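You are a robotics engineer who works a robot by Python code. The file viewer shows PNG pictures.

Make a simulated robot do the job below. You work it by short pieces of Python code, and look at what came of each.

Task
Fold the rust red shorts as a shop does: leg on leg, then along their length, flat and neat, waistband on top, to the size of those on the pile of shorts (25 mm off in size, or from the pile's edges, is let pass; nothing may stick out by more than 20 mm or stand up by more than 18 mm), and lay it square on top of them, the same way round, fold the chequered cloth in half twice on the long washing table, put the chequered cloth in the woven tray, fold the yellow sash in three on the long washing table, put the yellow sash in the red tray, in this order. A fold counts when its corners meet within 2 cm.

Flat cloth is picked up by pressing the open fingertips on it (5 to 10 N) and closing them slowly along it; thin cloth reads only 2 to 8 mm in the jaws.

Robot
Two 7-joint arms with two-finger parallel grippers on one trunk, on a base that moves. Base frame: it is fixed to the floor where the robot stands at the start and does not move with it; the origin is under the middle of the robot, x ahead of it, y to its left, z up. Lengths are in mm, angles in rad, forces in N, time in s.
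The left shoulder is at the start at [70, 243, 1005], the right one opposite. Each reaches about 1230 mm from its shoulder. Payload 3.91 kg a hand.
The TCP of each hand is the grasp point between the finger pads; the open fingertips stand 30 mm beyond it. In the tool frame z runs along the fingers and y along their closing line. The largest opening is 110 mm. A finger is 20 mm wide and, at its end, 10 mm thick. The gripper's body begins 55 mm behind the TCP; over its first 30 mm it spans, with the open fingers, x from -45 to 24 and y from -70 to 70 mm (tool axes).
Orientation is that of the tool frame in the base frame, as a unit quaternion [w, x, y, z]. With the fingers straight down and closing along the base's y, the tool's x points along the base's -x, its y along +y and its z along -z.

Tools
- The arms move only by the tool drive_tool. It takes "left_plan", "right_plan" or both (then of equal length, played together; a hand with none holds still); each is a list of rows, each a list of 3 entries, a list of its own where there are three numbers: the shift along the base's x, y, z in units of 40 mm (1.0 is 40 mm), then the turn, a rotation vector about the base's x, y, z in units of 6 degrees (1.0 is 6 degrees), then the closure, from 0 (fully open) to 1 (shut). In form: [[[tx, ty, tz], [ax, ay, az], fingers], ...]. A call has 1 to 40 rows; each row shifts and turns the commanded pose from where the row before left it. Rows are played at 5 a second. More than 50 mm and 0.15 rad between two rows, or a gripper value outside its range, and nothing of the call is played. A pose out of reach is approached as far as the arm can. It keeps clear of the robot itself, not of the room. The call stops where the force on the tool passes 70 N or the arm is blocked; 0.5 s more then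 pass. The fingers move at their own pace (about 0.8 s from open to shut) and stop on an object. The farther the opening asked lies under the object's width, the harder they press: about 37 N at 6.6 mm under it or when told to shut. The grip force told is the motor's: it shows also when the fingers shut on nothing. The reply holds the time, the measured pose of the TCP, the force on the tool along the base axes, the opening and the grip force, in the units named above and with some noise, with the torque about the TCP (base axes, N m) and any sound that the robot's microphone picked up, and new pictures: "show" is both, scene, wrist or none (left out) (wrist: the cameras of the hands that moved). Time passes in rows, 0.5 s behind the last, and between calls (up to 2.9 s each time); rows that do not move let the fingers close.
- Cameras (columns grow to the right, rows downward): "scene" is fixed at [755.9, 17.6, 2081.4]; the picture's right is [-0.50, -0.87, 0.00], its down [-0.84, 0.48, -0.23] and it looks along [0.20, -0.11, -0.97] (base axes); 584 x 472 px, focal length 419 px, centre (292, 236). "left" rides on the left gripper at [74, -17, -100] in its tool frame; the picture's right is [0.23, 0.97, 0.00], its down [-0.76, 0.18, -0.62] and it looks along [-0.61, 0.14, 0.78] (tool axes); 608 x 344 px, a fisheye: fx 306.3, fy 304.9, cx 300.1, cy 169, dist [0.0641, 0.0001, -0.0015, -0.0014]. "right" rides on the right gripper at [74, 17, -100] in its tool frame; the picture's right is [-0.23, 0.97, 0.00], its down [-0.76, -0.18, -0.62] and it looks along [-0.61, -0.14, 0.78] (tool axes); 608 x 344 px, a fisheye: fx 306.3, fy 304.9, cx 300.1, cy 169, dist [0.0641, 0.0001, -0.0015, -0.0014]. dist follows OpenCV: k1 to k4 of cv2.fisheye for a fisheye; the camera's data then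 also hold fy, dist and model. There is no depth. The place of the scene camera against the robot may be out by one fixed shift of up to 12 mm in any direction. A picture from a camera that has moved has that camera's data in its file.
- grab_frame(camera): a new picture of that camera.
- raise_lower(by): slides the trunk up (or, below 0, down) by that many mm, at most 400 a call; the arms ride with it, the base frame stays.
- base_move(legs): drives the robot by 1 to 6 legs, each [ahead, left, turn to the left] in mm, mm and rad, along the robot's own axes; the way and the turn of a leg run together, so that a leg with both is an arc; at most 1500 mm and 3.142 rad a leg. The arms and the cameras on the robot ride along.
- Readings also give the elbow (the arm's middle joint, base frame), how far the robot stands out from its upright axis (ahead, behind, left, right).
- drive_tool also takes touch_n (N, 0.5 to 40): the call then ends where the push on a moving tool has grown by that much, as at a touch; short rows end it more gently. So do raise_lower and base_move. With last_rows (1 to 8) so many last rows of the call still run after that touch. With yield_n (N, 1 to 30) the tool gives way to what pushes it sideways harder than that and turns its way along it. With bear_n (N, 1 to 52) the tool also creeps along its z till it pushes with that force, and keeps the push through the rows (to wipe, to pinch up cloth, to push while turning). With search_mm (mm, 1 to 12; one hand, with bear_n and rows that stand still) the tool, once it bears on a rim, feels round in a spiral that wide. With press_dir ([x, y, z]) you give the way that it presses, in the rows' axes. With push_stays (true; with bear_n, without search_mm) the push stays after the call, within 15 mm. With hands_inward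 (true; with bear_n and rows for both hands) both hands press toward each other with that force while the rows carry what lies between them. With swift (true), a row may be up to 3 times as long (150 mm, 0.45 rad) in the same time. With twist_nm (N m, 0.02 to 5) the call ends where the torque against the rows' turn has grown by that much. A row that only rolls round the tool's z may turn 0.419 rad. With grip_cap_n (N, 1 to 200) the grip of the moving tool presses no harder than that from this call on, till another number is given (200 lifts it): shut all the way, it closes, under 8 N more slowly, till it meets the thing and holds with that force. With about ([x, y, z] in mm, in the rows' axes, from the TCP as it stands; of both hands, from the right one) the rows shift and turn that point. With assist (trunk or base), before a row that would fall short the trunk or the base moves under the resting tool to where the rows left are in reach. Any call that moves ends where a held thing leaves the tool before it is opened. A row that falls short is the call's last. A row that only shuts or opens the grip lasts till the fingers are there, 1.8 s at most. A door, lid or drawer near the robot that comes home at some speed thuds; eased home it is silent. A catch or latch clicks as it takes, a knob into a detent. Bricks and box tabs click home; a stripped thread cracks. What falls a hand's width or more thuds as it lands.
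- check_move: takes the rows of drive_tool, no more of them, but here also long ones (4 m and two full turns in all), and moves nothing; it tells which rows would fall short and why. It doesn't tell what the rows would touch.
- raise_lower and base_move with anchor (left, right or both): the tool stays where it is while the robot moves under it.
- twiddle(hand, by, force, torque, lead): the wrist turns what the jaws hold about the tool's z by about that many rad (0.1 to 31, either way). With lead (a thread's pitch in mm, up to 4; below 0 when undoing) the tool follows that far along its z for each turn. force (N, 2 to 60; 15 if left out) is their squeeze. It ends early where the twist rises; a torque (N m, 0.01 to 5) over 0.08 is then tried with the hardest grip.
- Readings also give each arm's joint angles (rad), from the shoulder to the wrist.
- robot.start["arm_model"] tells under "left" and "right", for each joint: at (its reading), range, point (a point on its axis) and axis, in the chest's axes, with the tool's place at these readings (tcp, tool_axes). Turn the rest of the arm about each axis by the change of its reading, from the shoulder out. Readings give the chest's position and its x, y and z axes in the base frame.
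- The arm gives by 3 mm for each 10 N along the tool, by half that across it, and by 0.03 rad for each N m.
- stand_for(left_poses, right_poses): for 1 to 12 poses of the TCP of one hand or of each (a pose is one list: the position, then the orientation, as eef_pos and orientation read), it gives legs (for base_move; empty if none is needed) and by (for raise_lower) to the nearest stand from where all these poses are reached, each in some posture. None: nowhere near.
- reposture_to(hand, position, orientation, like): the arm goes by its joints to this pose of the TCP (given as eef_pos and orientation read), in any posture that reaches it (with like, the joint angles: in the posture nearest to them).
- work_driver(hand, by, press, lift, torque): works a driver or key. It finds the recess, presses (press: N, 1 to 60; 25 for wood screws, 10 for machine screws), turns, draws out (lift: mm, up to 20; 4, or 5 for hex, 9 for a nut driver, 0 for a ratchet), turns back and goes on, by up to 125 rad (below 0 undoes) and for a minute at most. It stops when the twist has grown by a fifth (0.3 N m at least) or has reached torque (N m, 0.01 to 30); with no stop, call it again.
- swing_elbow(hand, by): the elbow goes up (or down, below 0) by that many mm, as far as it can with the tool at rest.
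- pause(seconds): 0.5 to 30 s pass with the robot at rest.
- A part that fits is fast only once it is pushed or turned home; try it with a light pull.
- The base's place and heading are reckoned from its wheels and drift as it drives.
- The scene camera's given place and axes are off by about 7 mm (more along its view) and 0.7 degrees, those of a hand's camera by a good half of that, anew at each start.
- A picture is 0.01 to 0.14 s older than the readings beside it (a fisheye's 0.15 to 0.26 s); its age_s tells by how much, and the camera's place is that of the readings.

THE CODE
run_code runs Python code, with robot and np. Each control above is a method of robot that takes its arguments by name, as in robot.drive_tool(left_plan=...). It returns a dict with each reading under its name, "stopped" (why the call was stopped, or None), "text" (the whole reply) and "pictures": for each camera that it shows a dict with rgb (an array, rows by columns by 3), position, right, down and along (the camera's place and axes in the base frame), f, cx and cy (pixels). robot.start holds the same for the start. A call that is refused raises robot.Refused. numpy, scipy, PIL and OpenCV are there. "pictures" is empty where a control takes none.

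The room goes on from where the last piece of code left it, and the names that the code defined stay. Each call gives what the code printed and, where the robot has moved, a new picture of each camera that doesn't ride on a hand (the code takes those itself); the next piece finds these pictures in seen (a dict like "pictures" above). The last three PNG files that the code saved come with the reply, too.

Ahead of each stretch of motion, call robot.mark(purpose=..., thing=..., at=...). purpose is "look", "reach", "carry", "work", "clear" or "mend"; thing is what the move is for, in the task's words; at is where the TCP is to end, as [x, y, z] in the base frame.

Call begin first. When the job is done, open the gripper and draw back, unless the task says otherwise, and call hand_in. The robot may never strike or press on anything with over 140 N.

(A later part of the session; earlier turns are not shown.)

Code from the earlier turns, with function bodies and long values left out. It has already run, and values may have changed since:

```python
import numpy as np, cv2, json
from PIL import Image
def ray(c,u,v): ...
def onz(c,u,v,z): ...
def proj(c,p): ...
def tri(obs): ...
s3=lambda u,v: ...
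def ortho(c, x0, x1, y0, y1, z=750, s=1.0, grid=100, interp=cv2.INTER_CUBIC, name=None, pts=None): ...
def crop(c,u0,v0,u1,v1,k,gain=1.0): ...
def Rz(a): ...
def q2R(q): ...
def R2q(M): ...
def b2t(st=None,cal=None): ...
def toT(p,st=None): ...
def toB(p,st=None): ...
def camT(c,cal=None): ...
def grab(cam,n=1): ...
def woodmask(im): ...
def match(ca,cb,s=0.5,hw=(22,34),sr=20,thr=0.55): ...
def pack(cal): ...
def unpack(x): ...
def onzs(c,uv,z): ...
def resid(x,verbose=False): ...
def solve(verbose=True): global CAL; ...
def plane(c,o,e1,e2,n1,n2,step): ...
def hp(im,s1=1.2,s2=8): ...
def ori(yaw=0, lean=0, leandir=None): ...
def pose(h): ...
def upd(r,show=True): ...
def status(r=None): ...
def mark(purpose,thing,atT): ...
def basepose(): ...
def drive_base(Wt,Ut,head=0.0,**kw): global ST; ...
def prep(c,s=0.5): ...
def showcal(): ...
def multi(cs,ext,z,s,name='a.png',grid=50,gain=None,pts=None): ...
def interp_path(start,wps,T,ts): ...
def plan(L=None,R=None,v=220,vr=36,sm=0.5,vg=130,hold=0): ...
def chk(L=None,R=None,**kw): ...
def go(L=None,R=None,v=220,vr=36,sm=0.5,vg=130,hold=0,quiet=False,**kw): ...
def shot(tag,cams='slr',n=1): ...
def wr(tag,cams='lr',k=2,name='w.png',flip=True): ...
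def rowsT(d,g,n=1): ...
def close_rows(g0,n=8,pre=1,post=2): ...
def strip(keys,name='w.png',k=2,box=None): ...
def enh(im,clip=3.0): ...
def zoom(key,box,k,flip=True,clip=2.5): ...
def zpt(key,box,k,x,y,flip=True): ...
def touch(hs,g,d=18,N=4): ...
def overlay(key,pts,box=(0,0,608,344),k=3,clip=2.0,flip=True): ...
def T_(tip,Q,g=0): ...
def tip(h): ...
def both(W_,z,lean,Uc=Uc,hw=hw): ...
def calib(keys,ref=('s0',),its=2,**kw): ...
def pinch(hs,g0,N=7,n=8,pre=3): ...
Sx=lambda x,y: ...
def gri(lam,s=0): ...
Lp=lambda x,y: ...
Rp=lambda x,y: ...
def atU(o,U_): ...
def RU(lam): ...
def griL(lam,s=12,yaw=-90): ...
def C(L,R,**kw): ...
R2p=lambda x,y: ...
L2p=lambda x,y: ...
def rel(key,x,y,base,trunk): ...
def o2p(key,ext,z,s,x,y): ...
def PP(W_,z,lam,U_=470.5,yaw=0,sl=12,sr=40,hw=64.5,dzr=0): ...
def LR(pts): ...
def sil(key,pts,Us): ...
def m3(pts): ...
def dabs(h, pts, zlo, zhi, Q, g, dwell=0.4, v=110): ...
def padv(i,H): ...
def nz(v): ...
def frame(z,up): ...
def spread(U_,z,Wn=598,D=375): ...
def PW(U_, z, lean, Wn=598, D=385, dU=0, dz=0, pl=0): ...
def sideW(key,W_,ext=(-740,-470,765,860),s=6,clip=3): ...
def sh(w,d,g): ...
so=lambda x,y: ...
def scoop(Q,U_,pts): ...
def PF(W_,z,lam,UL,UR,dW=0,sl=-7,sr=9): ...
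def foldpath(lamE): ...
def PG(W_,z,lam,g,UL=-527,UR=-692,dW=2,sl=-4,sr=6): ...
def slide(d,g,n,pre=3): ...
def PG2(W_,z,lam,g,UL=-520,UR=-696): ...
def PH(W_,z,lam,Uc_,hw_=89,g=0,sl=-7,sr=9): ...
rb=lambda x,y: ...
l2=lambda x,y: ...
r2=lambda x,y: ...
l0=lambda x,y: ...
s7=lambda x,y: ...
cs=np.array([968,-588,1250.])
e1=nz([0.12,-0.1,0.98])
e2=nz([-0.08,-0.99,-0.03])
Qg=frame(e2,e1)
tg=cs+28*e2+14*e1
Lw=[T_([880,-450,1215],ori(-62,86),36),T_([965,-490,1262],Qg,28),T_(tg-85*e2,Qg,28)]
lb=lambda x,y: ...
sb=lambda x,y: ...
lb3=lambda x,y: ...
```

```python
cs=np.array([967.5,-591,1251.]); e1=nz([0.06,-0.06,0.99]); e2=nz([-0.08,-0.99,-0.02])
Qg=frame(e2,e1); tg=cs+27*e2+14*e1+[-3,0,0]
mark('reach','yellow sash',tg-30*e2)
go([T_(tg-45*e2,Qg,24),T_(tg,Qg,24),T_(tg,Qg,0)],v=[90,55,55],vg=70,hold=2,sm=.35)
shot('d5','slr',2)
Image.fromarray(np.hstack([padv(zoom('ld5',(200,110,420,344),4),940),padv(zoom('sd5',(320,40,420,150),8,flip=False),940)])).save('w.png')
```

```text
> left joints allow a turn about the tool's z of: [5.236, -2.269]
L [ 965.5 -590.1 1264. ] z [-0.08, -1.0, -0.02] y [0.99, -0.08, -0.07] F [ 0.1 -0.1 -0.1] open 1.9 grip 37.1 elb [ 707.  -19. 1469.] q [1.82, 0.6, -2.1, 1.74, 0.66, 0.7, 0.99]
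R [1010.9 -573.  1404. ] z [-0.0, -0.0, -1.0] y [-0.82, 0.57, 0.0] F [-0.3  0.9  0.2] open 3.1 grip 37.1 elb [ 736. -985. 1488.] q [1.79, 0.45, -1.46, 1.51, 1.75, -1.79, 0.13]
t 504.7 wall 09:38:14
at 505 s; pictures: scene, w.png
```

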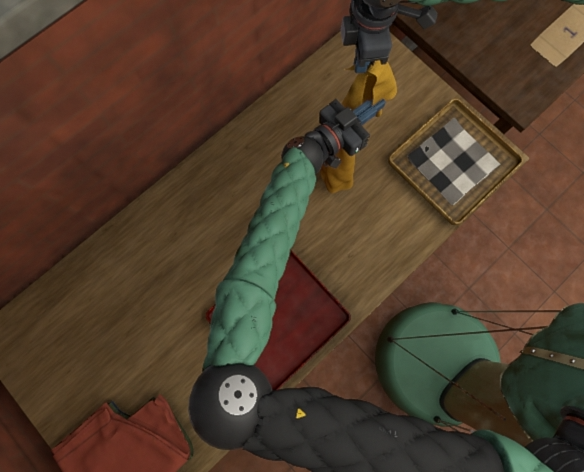

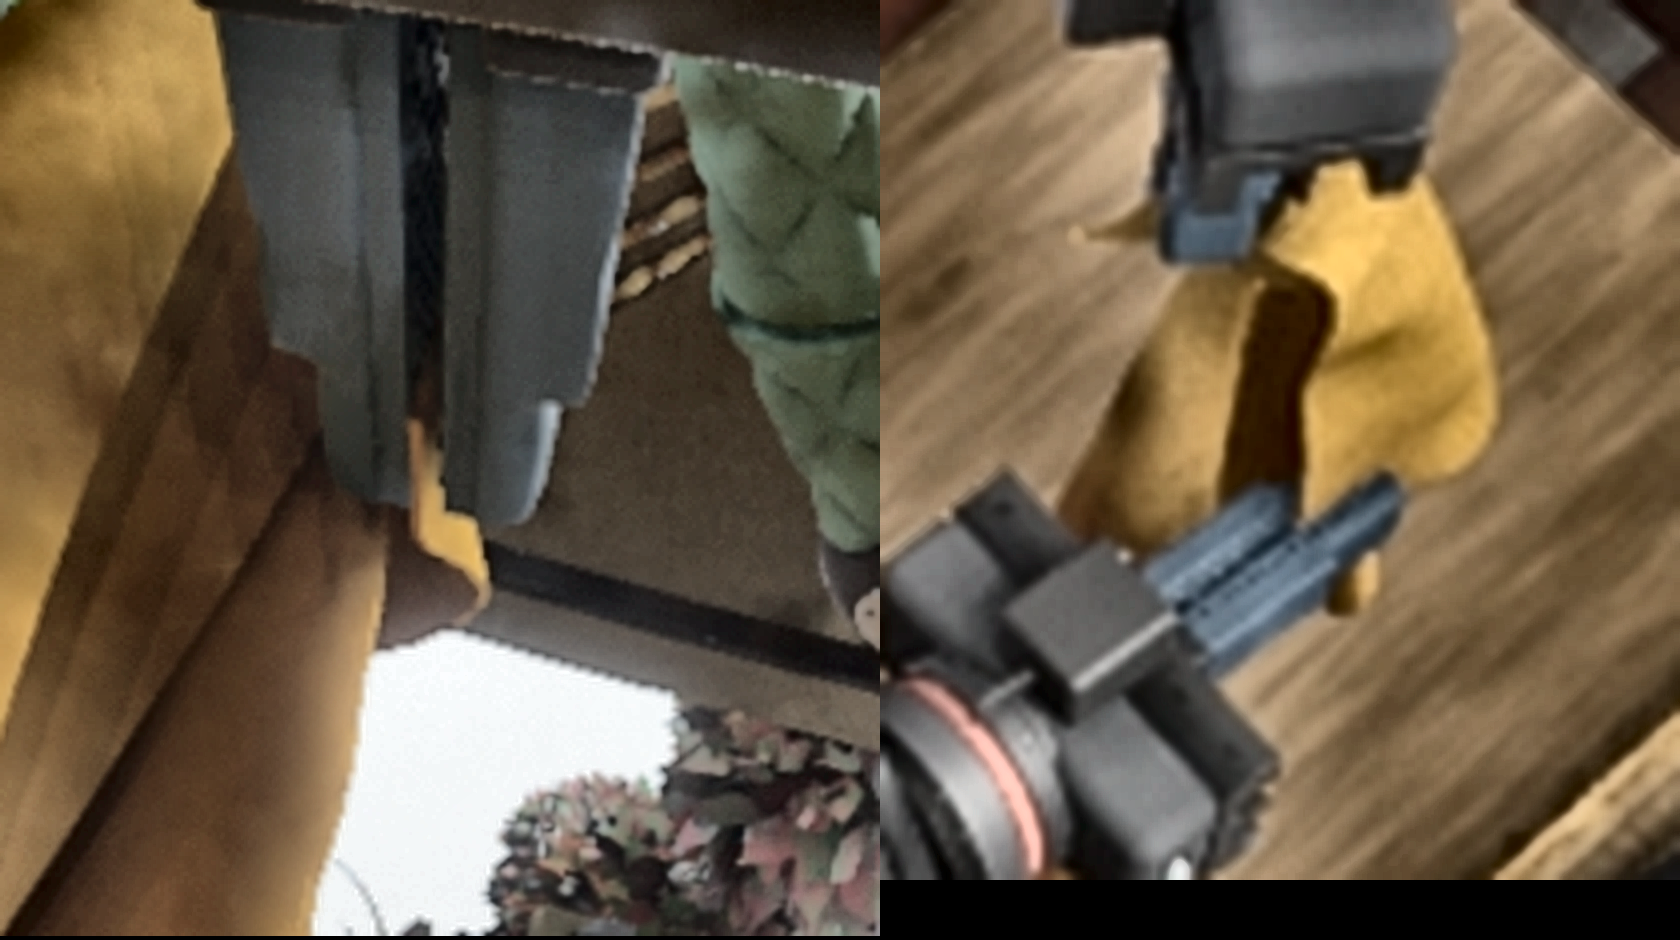

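```python
Lw=[T_([950,-560,1275],ori(-92,55)),T_([935,-510,1280],ori(-90,20)),T_([930,-500,1280],ori(-90,10)),T_([925,-490,1280],ori(-85,-8)),T_([920,-490,1280],ori(-80,-15))]
Rw=[T_([985,-625,1345],ori(62,14,90),0),T_([955,-645,1285],ori(70,28,90),0),T_([955,-648,1280],ori(72,32,90),40),T_([950,-720,1210],ori(82,60,90),40),T_([930,-730,1120],ori(90,88),40)]
if C(Lw,Rw):
    mark('work','yellow sash',Lw[-1][0])
    go(Lw,Rw,v=150,vr=40,sm=.45)
    shot('d6','slr',1); wr('d6','lr',2)
```

```text
every row is in reach 
  > left joints allow a turn about the tool's z of: [5.934, -0.349]
  > right joints allow a turn about the tool's z of: [4.712, -1.92]
L [ 922.3 -496.5 1311.1] z [-0.05, 0.26, -0.96] y [0.99, 0.17, -0.0] F [ 0.8  0.3 -1.1] open 1.9 grip 37.0 elb [ 612. -253. 1774.] q [2.46, 0.12, -2.54, 1.75, -0.73, 1.15, 2.63]
R [ 929.4 -759.4 1120.6] z [0.0, 1.0, -0.03] y [-1.0, 0.0, -0.0] F [-0.9  0.6  0. ] open 39.7 grip 0.0 elb [  481. -1193.  1106.] q [0.65, 0.89, -0.76, 1.73, 2.53, -1.0, -1.45]
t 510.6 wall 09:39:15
at 512 s; pictures: scene, w.png
```

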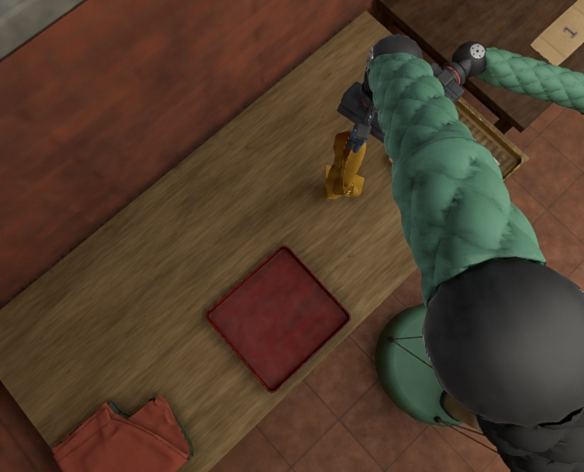

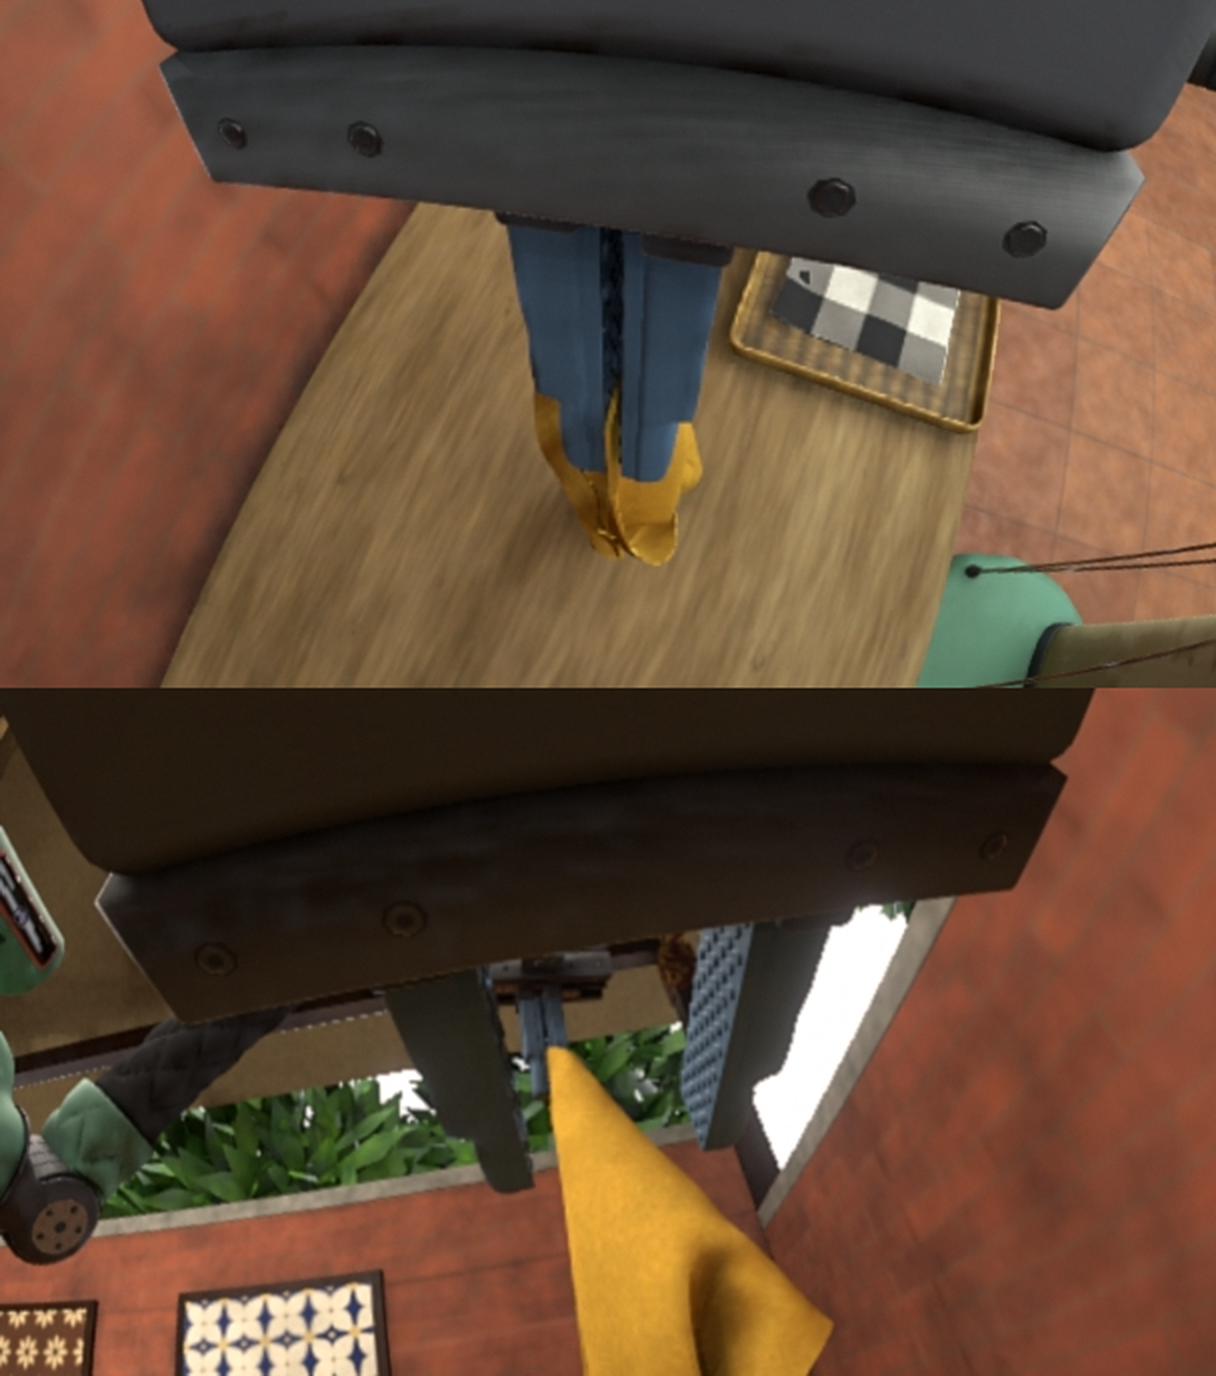

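```python
shot('d7','slr',2)
Image.fromarray(np.hstack([padv(zoom('ld7',(250,180,370,300),6),900),padv(zoom('rd7',(250,160,430,344),4),900),padv(zoom('sd7',(315,110,385,210),7,flip=False),900)])).save('w.png')
print(tip('left'))
```

```text
[ 920.8 -488.7 1282.2]
at 512 s; pictures: w.png
```

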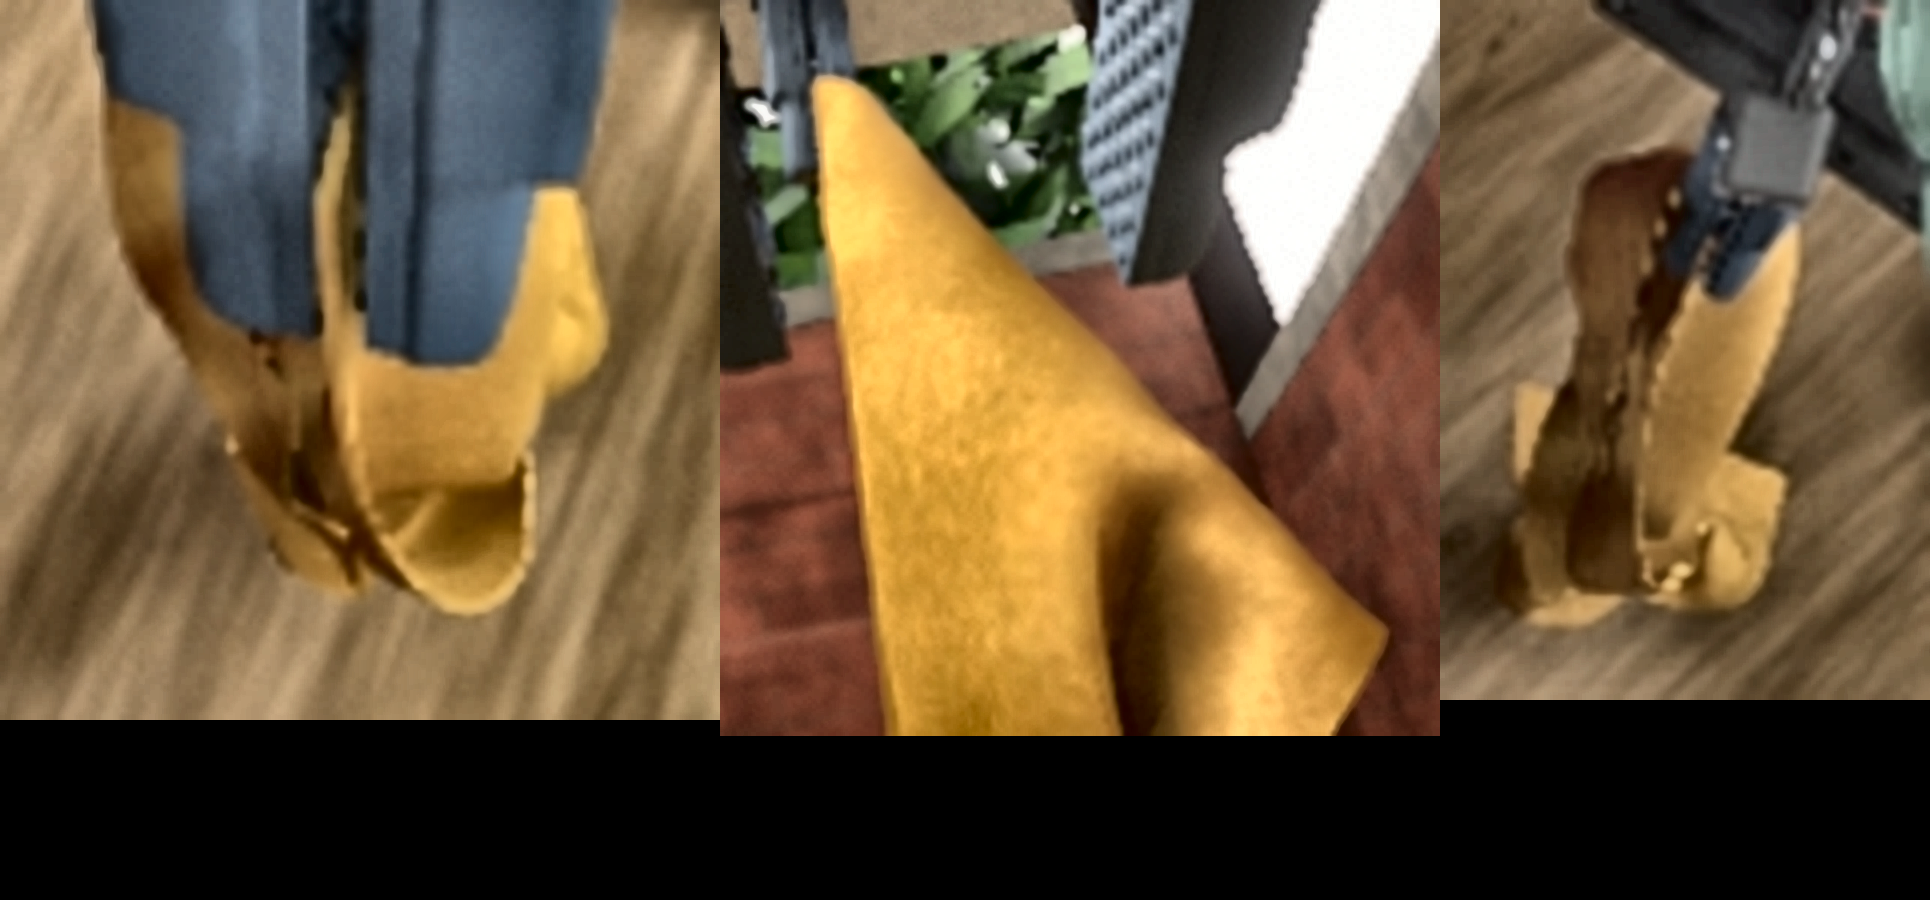

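```python
def along(o,ds): c=o[0]; d=ray(*o); return [c['position']+d*t for t in ds]
rb=lambda x,y:zpt('rd7',(250,160),4,x-720,y)
pts=along(rb(1388,632),range(300,441,20)); print(np.round(pts))
pts2=along(rb(1150,400),range(300,441,20)); print(np.round(pts2))
Image.fromarray(np.hstack([padv(overlay('ld7',pts,(230,150,370,300),6),900),padv(overlay('sd7',pts,(305,100,385,210),8,flip=False),900)])).save('w.png')
```

```text
[[1021. -584. 1074.]
 [1028. -566. 1075.]
 [1035. -547. 1077.]
 [1042. -528. 1078.]
 [1050. -510. 1080.]
 [1057. -491. 1081.]
 [1064. -473. 1083.]
 [1071. -454. 1084.]]
[[ 984. -586. 1142.]
 [ 989. -568. 1149.]
 [ 993. -549. 1155.]
 [ 998. -531. 1161.]
 [1003. -513. 1167.]
 [1007. -494. 1173.]
 [1012. -476. 1179.]
 [1017. -457. 1185.]]
at 512 s; pictures: w.png
```

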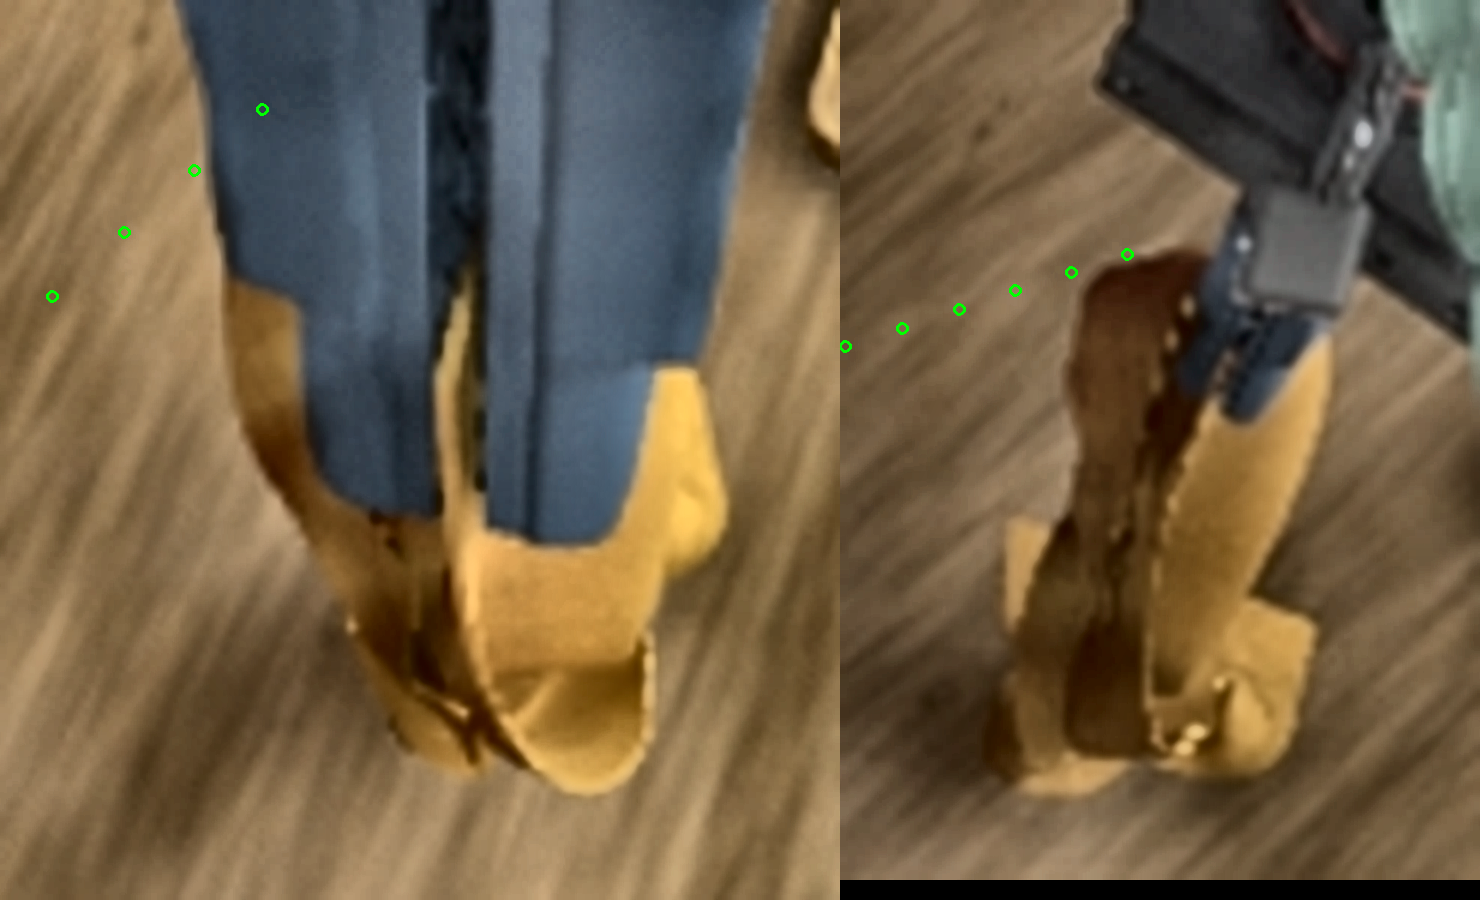

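```python
Lw=[T_([920,-480,1290],ori(-92,-58))]
Rw=[T_([930,-740,1090],ori(90,88),40)]
if C(Lw,Rw):
    mark('work','yellow sash',Lw[-1][0])
    go(Lw,Rw,v=150,vr=41,sm=.3)
    shot('d8','slr',1); wr('d8','lr',2)
```

```text
every row is in reach 
  > left joints allow a turn about the tool's z of: [5.76, -0.349]
  > right joints allow a turn about the tool's z of: [4.712, -1.745]
L [ 919.3 -506.4 1305.1] z [0.03, 0.85, -0.53] y [1.0, -0.04, -0.0] F [ 0.   0.5 -0.1] open 1.9 grip 37.4 elb [ 662. -344. 1723.] q [2.32, -0.04, -2.46, 1.69, -1.16, 1.73, 2.69]
R [ 930.4 -770.4 1091.6] z [0.0, 1.0, -0.03] y [-1.0, 0.0, -0.0] F [-0.1  0.1  0.3] open 39.7 grip 0.1 elb [  477. -1191.  1096.] q [0.62, 0.89, -0.75, 1.69, 2.53, -1.03, -1.5]
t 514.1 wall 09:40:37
at 516 s; pictures: scene, w.png
```

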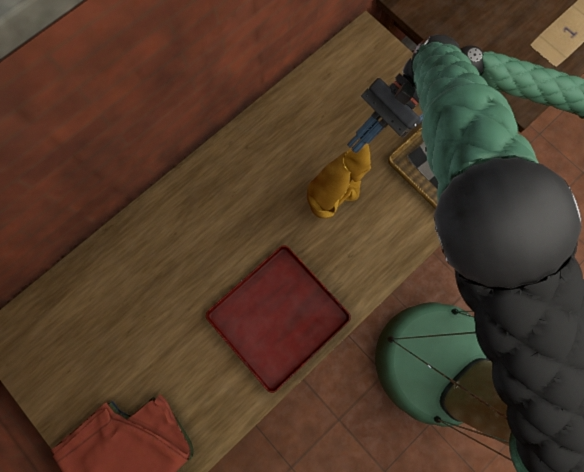

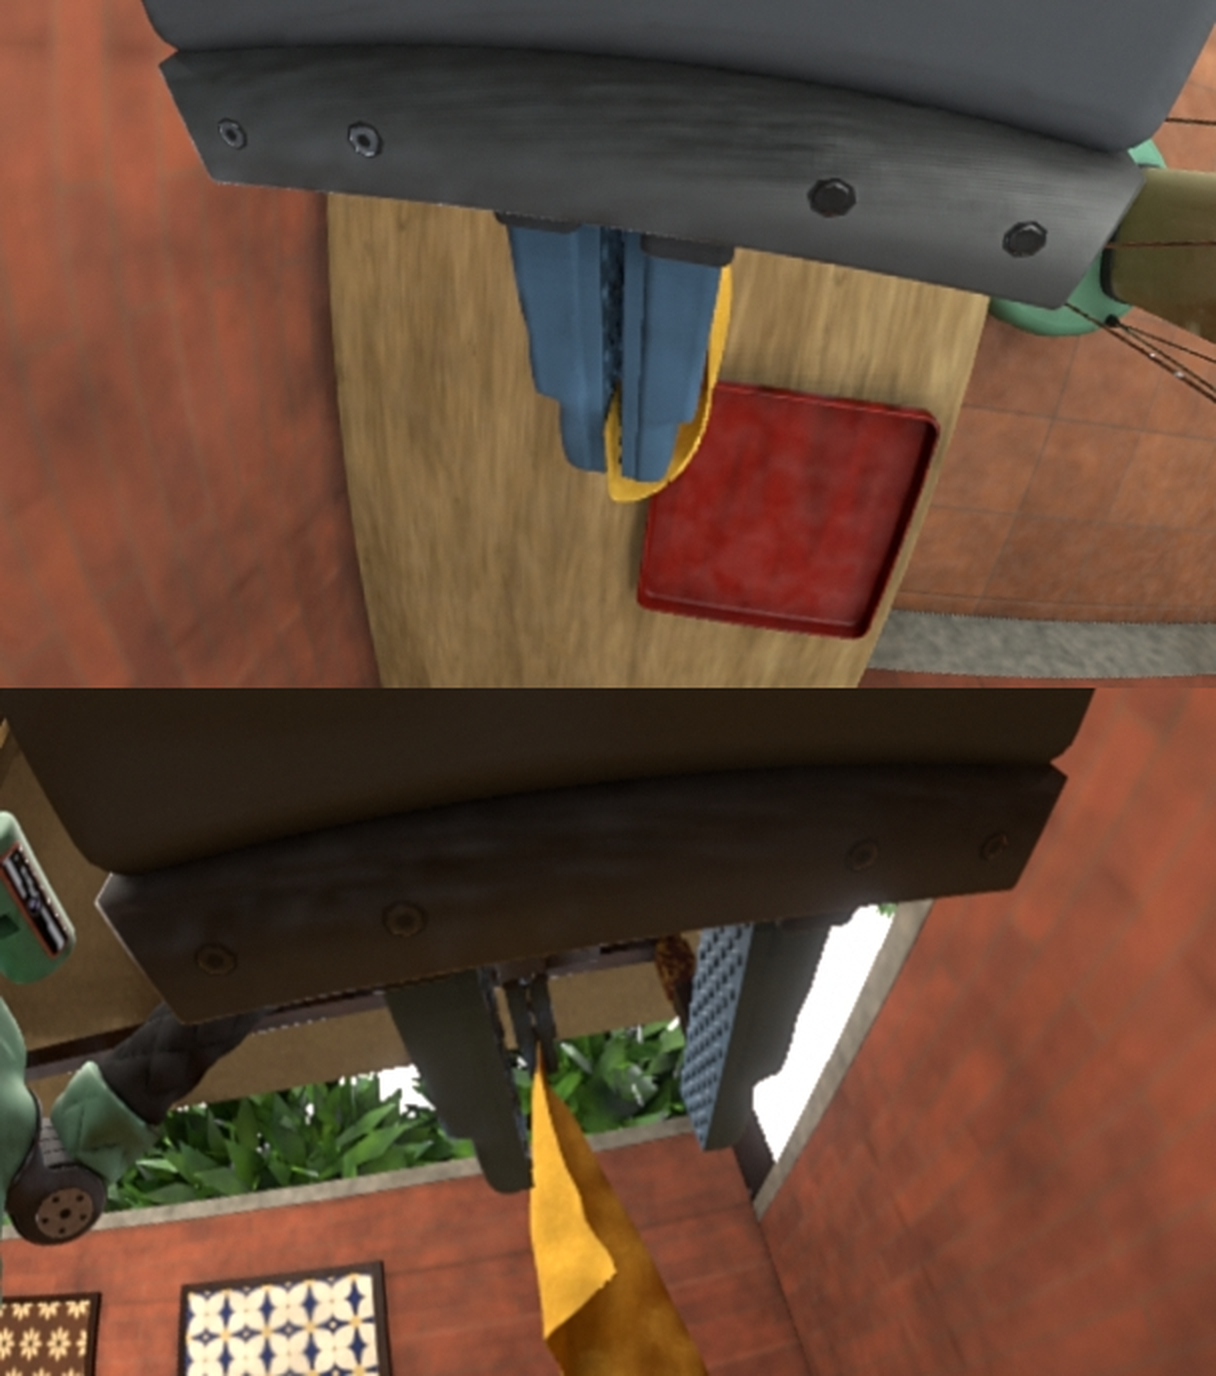

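```python
shot('d9','slr',3)
Image.fromarray(np.hstack([padv(zoom('rd9',(240,170,370,344),6),1050),padv(zoom('sd9',(295,125,395,230),10,flip=False),1050)])).save('w.png')
print(tip('left'))
```

```text
[ 920.2 -481.  1289.2]
at 517 s; pictures: w.png
```

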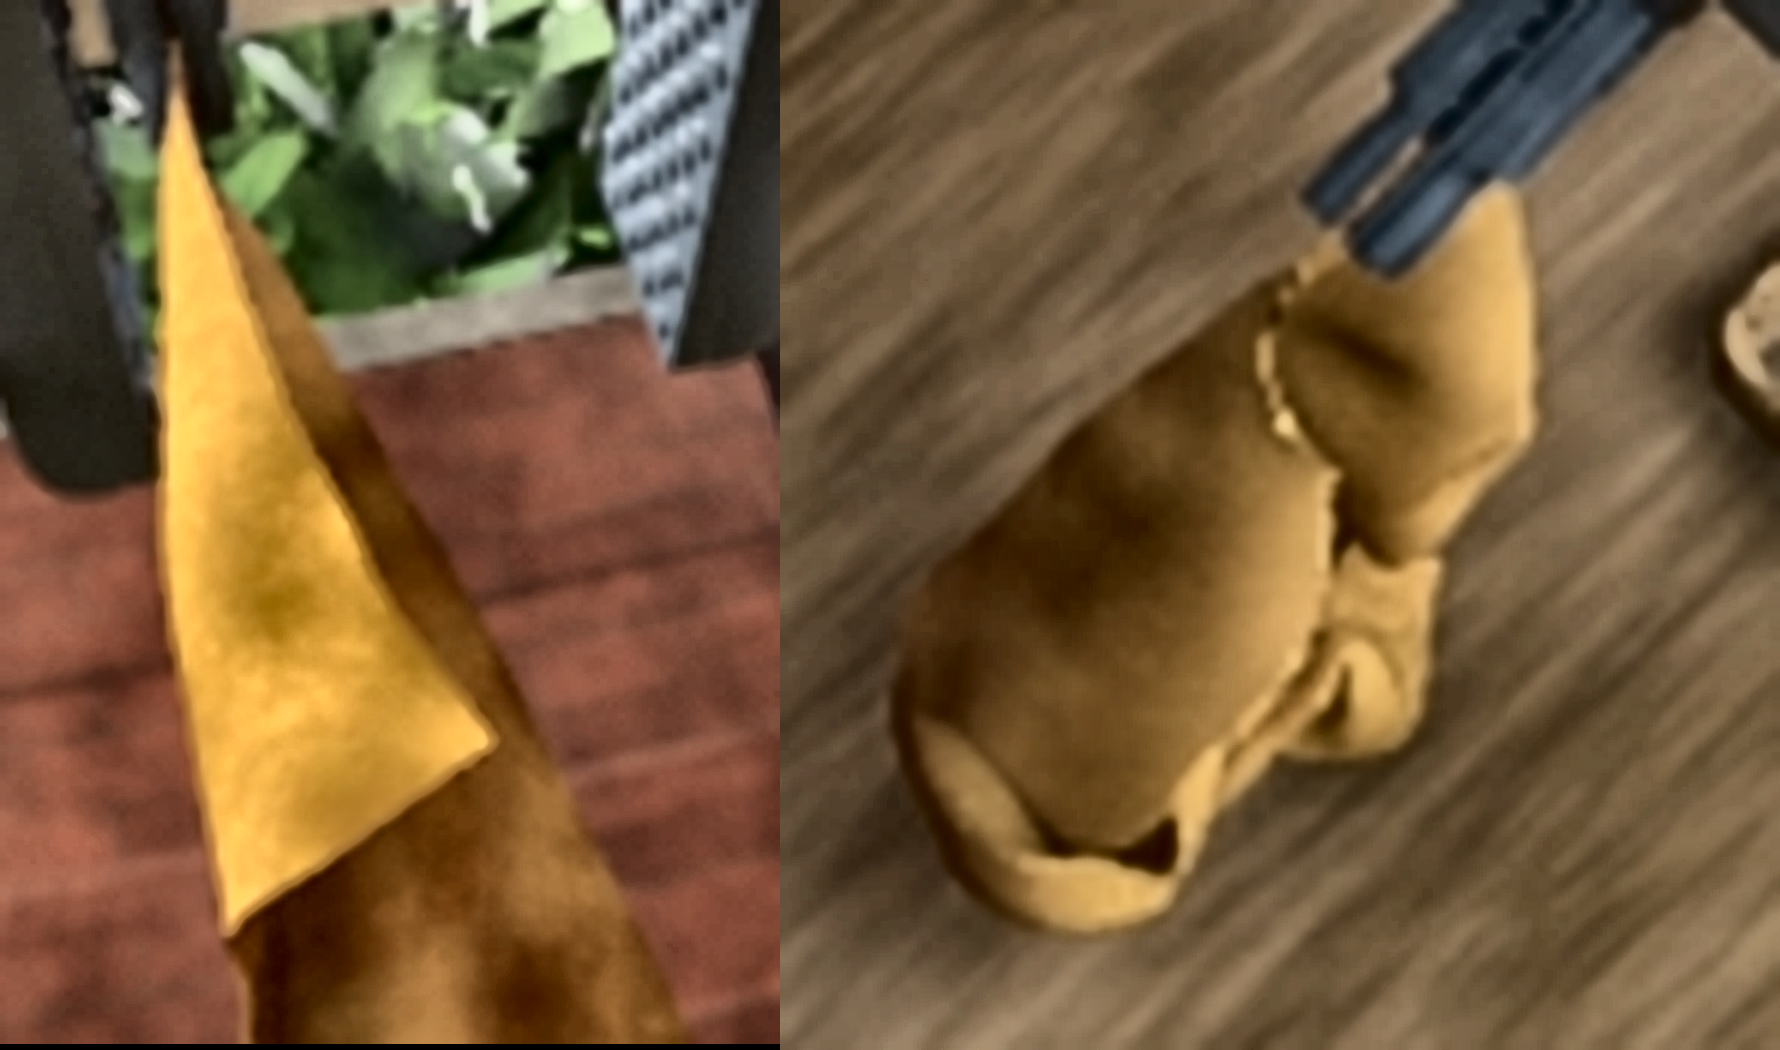

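```python
rb=lambda x,y:zpt('rd9',(240,170),6,x,y); sb=lambda x,y:zpt('sd9',(295,125),10,x-780,y,False)
print(tri([rb(495,740),sb(1503,182)]),tri([rb(228,935),sb(1528,435)]),tri([rb(400,805),sb(1527,270)]))
for o in [(495,740),(410,620),(335,480)]:
    pts=along(rb(*o),range(280,381,20)); t0=tip('left'); print([(p.round(0).tolist(),round(np.linalg.norm(p-t0))) for p in pts])
pts=sum([along(rb(*o),range(280,381,20)) for o in [(495,740),(410,620),(228,935)]],[])
Image.fromarray(overlay('sd9',pts,(325,115,405,195),12,flip=False)).save('w.png')
```

```text
(array([ 947.2, -605.7, 1087.7]), [np.float64(1.1), np.float64(1.1)]) (array([ 898.9, -568.2, 1073.5]), [np.float64(1.6), np.float64(1.6)]) (array([ 929.4, -596.1, 1082.7]), [np.float64(1.5), np.float64(1.5)])
[([946.0, -604.0, 1088.0], 238), ([948.0, -585.0, 1092.0], 224), ([950.0, -566.0, 1097.0], 212), ([953.0, -546.0, 1102.0], 201), ([955.0, -527.0, 1106.0], 191), ([957.0, -508.0, 1111.0], 184)]
[([938.0, -609.0, 1107.0], 223), ([939.0, -590.0, 1113.0], 208), ([941.0, -571.0, 1120.0], 193), ([942.0, -552.0, 1126.0], 180), ([944.0, -533.0, 1132.0], 167), ([945.0, -514.0, 1138.0], 157)]
[([931.0, -617.0, 1129.0], 210), ([932.0, -598.0, 1137.0], 193), ([933.0, -580.0, 1144.0], 176), ([934.0, -561.0, 1152.0], 160), ([935.0, -543.0, 1160.0], 144), ([936.0, -524.0, 1167.0], 130)]
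at 517 s; pictures: w.png
```

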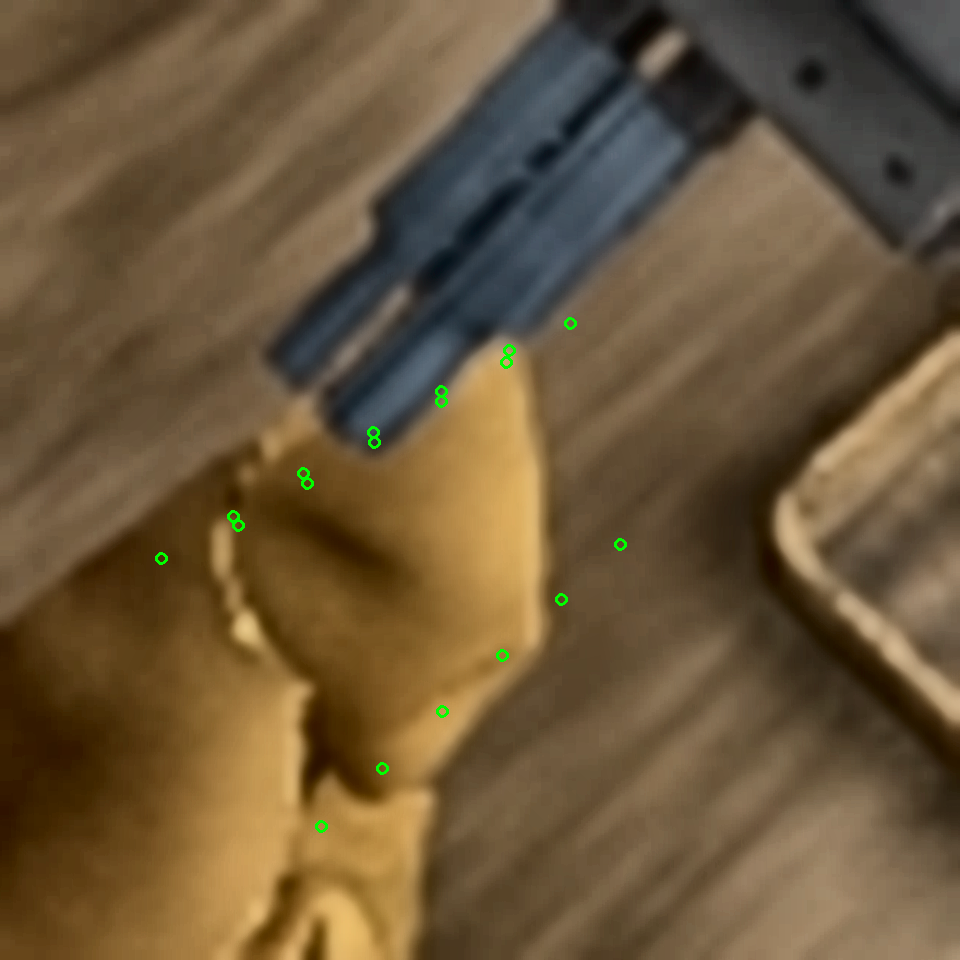

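```python
cs=np.array([947,-606,1088.]); e1=nz([-0.14,0.45,0.88]); e2=nz([-0.74,0.60,-0.30])
Qg=frame(e2,e1); e1=-Qg[:,0]; tg=cs+28*e2+14*e1
Rw=[T_([975,-700,1105],ori(112,82),38),T_(tg-95*e2,Qg,36),T_(tg-65*e2,Qg,36)]
if C(None,Rw+[T_(tg,Qg,34)]):
    mark('reach','yellow sash',tg-30*e2)
    go(R=Rw,v=[130,120,90],vr=40)
    shot('d10','sr',2)
    Image.fromarray(np.hstack([padv(overlay('rd10',[cs,tg,cs+50*e1,cs+50*e2],(200,130,420,344),4),900),padv(overlay('sd10',[cs,tg],(325,105,415,195),10,flip=False),900)])).save('w.png')
```

```text
every row is in reach 
  > right joints allow a turn about the tool's z of: [4.538, -1.745]
L [ 919.2 -506.6 1305.1] z [0.03, 0.85, -0.53] y [1.0, -0.04, -0.0] F [ 0.3  0.8 -0.1] open 1.9 grip 36.6 elb [ 663. -350. 1722.] q [2.32, -0.04, -2.45, 1.69, -1.15, 1.74, 2.69]
R [ 995.  -641.1 1121.5] z [-0.74, 0.6, -0.3] y [-0.67, -0.7, 0.25] F [ 0.8 -0.3 -0.8] open 36.5 grip 0.0 elb [  692. -1010.  1170.] q [1.11, 0.49, -1.09, 1.22, 2.37, -1.86, -1.32]
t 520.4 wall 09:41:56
at 521 s; pictures: scene, w.png
```

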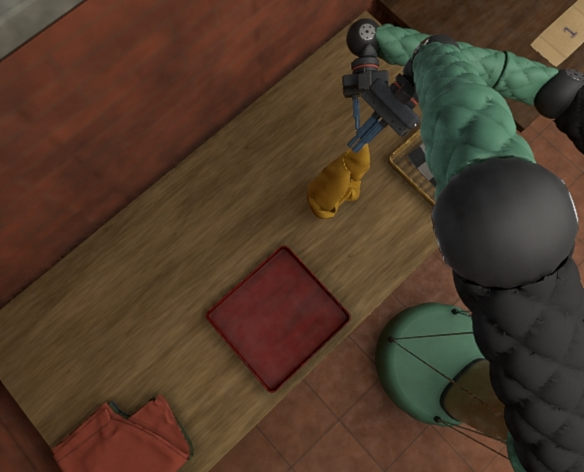

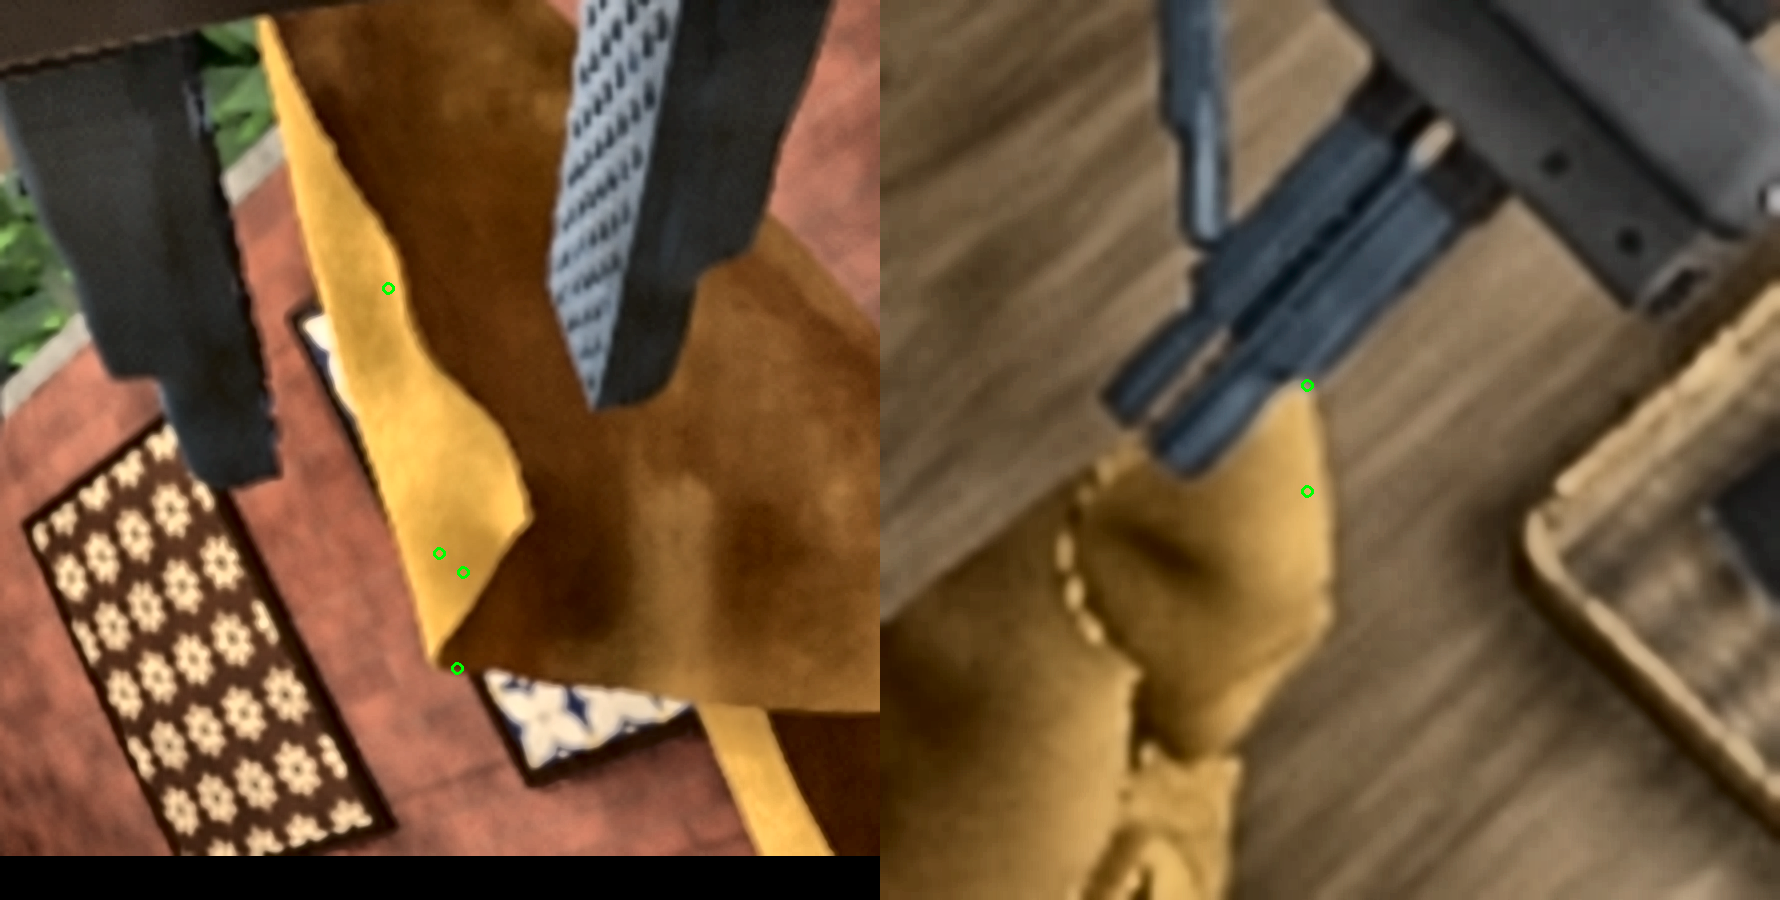

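```python
r9=lambda x,y:zpt('rd9',(240,170),6,x,y); r10=lambda x,y:zpt('rd10',(200,130),4,x,y)
pc,_=tri([r9(495,740),r10(533,517)]); print(pc,_)
pu=tri([r9(228,935),r10(440,665)]); print(pu)
for a,b in [((450,685),(490,415)),((410,620),(425,355)),((450,685),(505,450)),((410,620),(440,370)),((375,560),(405,290)),((335,480),(395,245))]:
    p,e=tri([r9(*a),r10(*b)]); print(a,b,p,e[0],(Qg.T@(p-tg)).round(1))
print((Qg.T@(pc-tg)).round(1),(Qg.T@(pu[0]-tg)).round(1))
```

```text
[ 948.3 -587.  1091.2] [np.float64(0.7), np.float64(0.7)]
(array([ 900.5, -569.3, 1073.8]), [np.float64(0.3), np.float64(0.3)])
(450, 685) (490, 415) [ 944.  -577.1 1107. ] 1.8 [-14.8 -13.4 -14.1]
(410, 620) (425, 355) [ 939.9 -579.4 1120. ] 2.9 [-26.2  -5.8 -16.4]
(450, 685) (505, 450) [ 944.2 -579.9 1103.3] 1.1 [-10.3 -12.5 -14.8]
(410, 620) (440, 370) [ 940.1 -578.7 1118.3] 1.1 [-24.9  -6.9 -15.6]
(375, 560) (405, 290) [ 937.1 -572.5 1133.6] 2.3 [-41.5  -5.4 -14.2]
(335, 480) (395, 245) [ 934.2 -566.9 1147.6] 2.0 [-56.7  -3.8 -12.9]
[  3.8 -13.4 -18.5] [10.1  1.9 32.8]
at 521 s; pictures: none, as the robot has not moved
```

```python
tg2=tg+Qg@np.array([-10,-9,10.])
Rw=[T_(tg2-42*e2,Qg,34),T_(tg2,Qg,30),T_(tg2,Qg,0)]
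if C(None,Rw):
    mark('reach','yellow sash',tg2-30*e2)
    go(R=Rw,v=[80,55,55],vg=70,hold=2,sm=.35)
    shot('d11','sr',2)
    Image.fromarray(np.hstack([padv(zoom('rd11',(200,130,420,344),4),900),padv(zoom('sd11',(325,105,415,195),10,flip=False),900)])).save('w.png')
```

```text
every row is in reach 
  > right joints allow a turn about the tool's z of: [4.538, -1.92]
L [ 919.3 -506.6 1305.1] z [0.03, 0.85, -0.53] y [1.0, -0.04, -0.0] F [ 0.4 -0.6 -0.7] open 1.9 grip 37.3 elb [ 662. -345. 1722.] q [2.32, -0.04, -2.45, 1.69, -1.15, 1.74, 2.69]
R [ 943.9 -587.5 1106.7] z [-0.74, 0.6, -0.3] y [-0.67, -0.7, 0.25] F [-0.7  0.6 -0.3] open 1.8 grip 37.0 elb [  686. -1007.  1145.] q [1.05, 0.49, -1.1, 1.36, 2.35, -1.74, -1.26]
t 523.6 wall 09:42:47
at 524 s; pictures: scene, w.png
```

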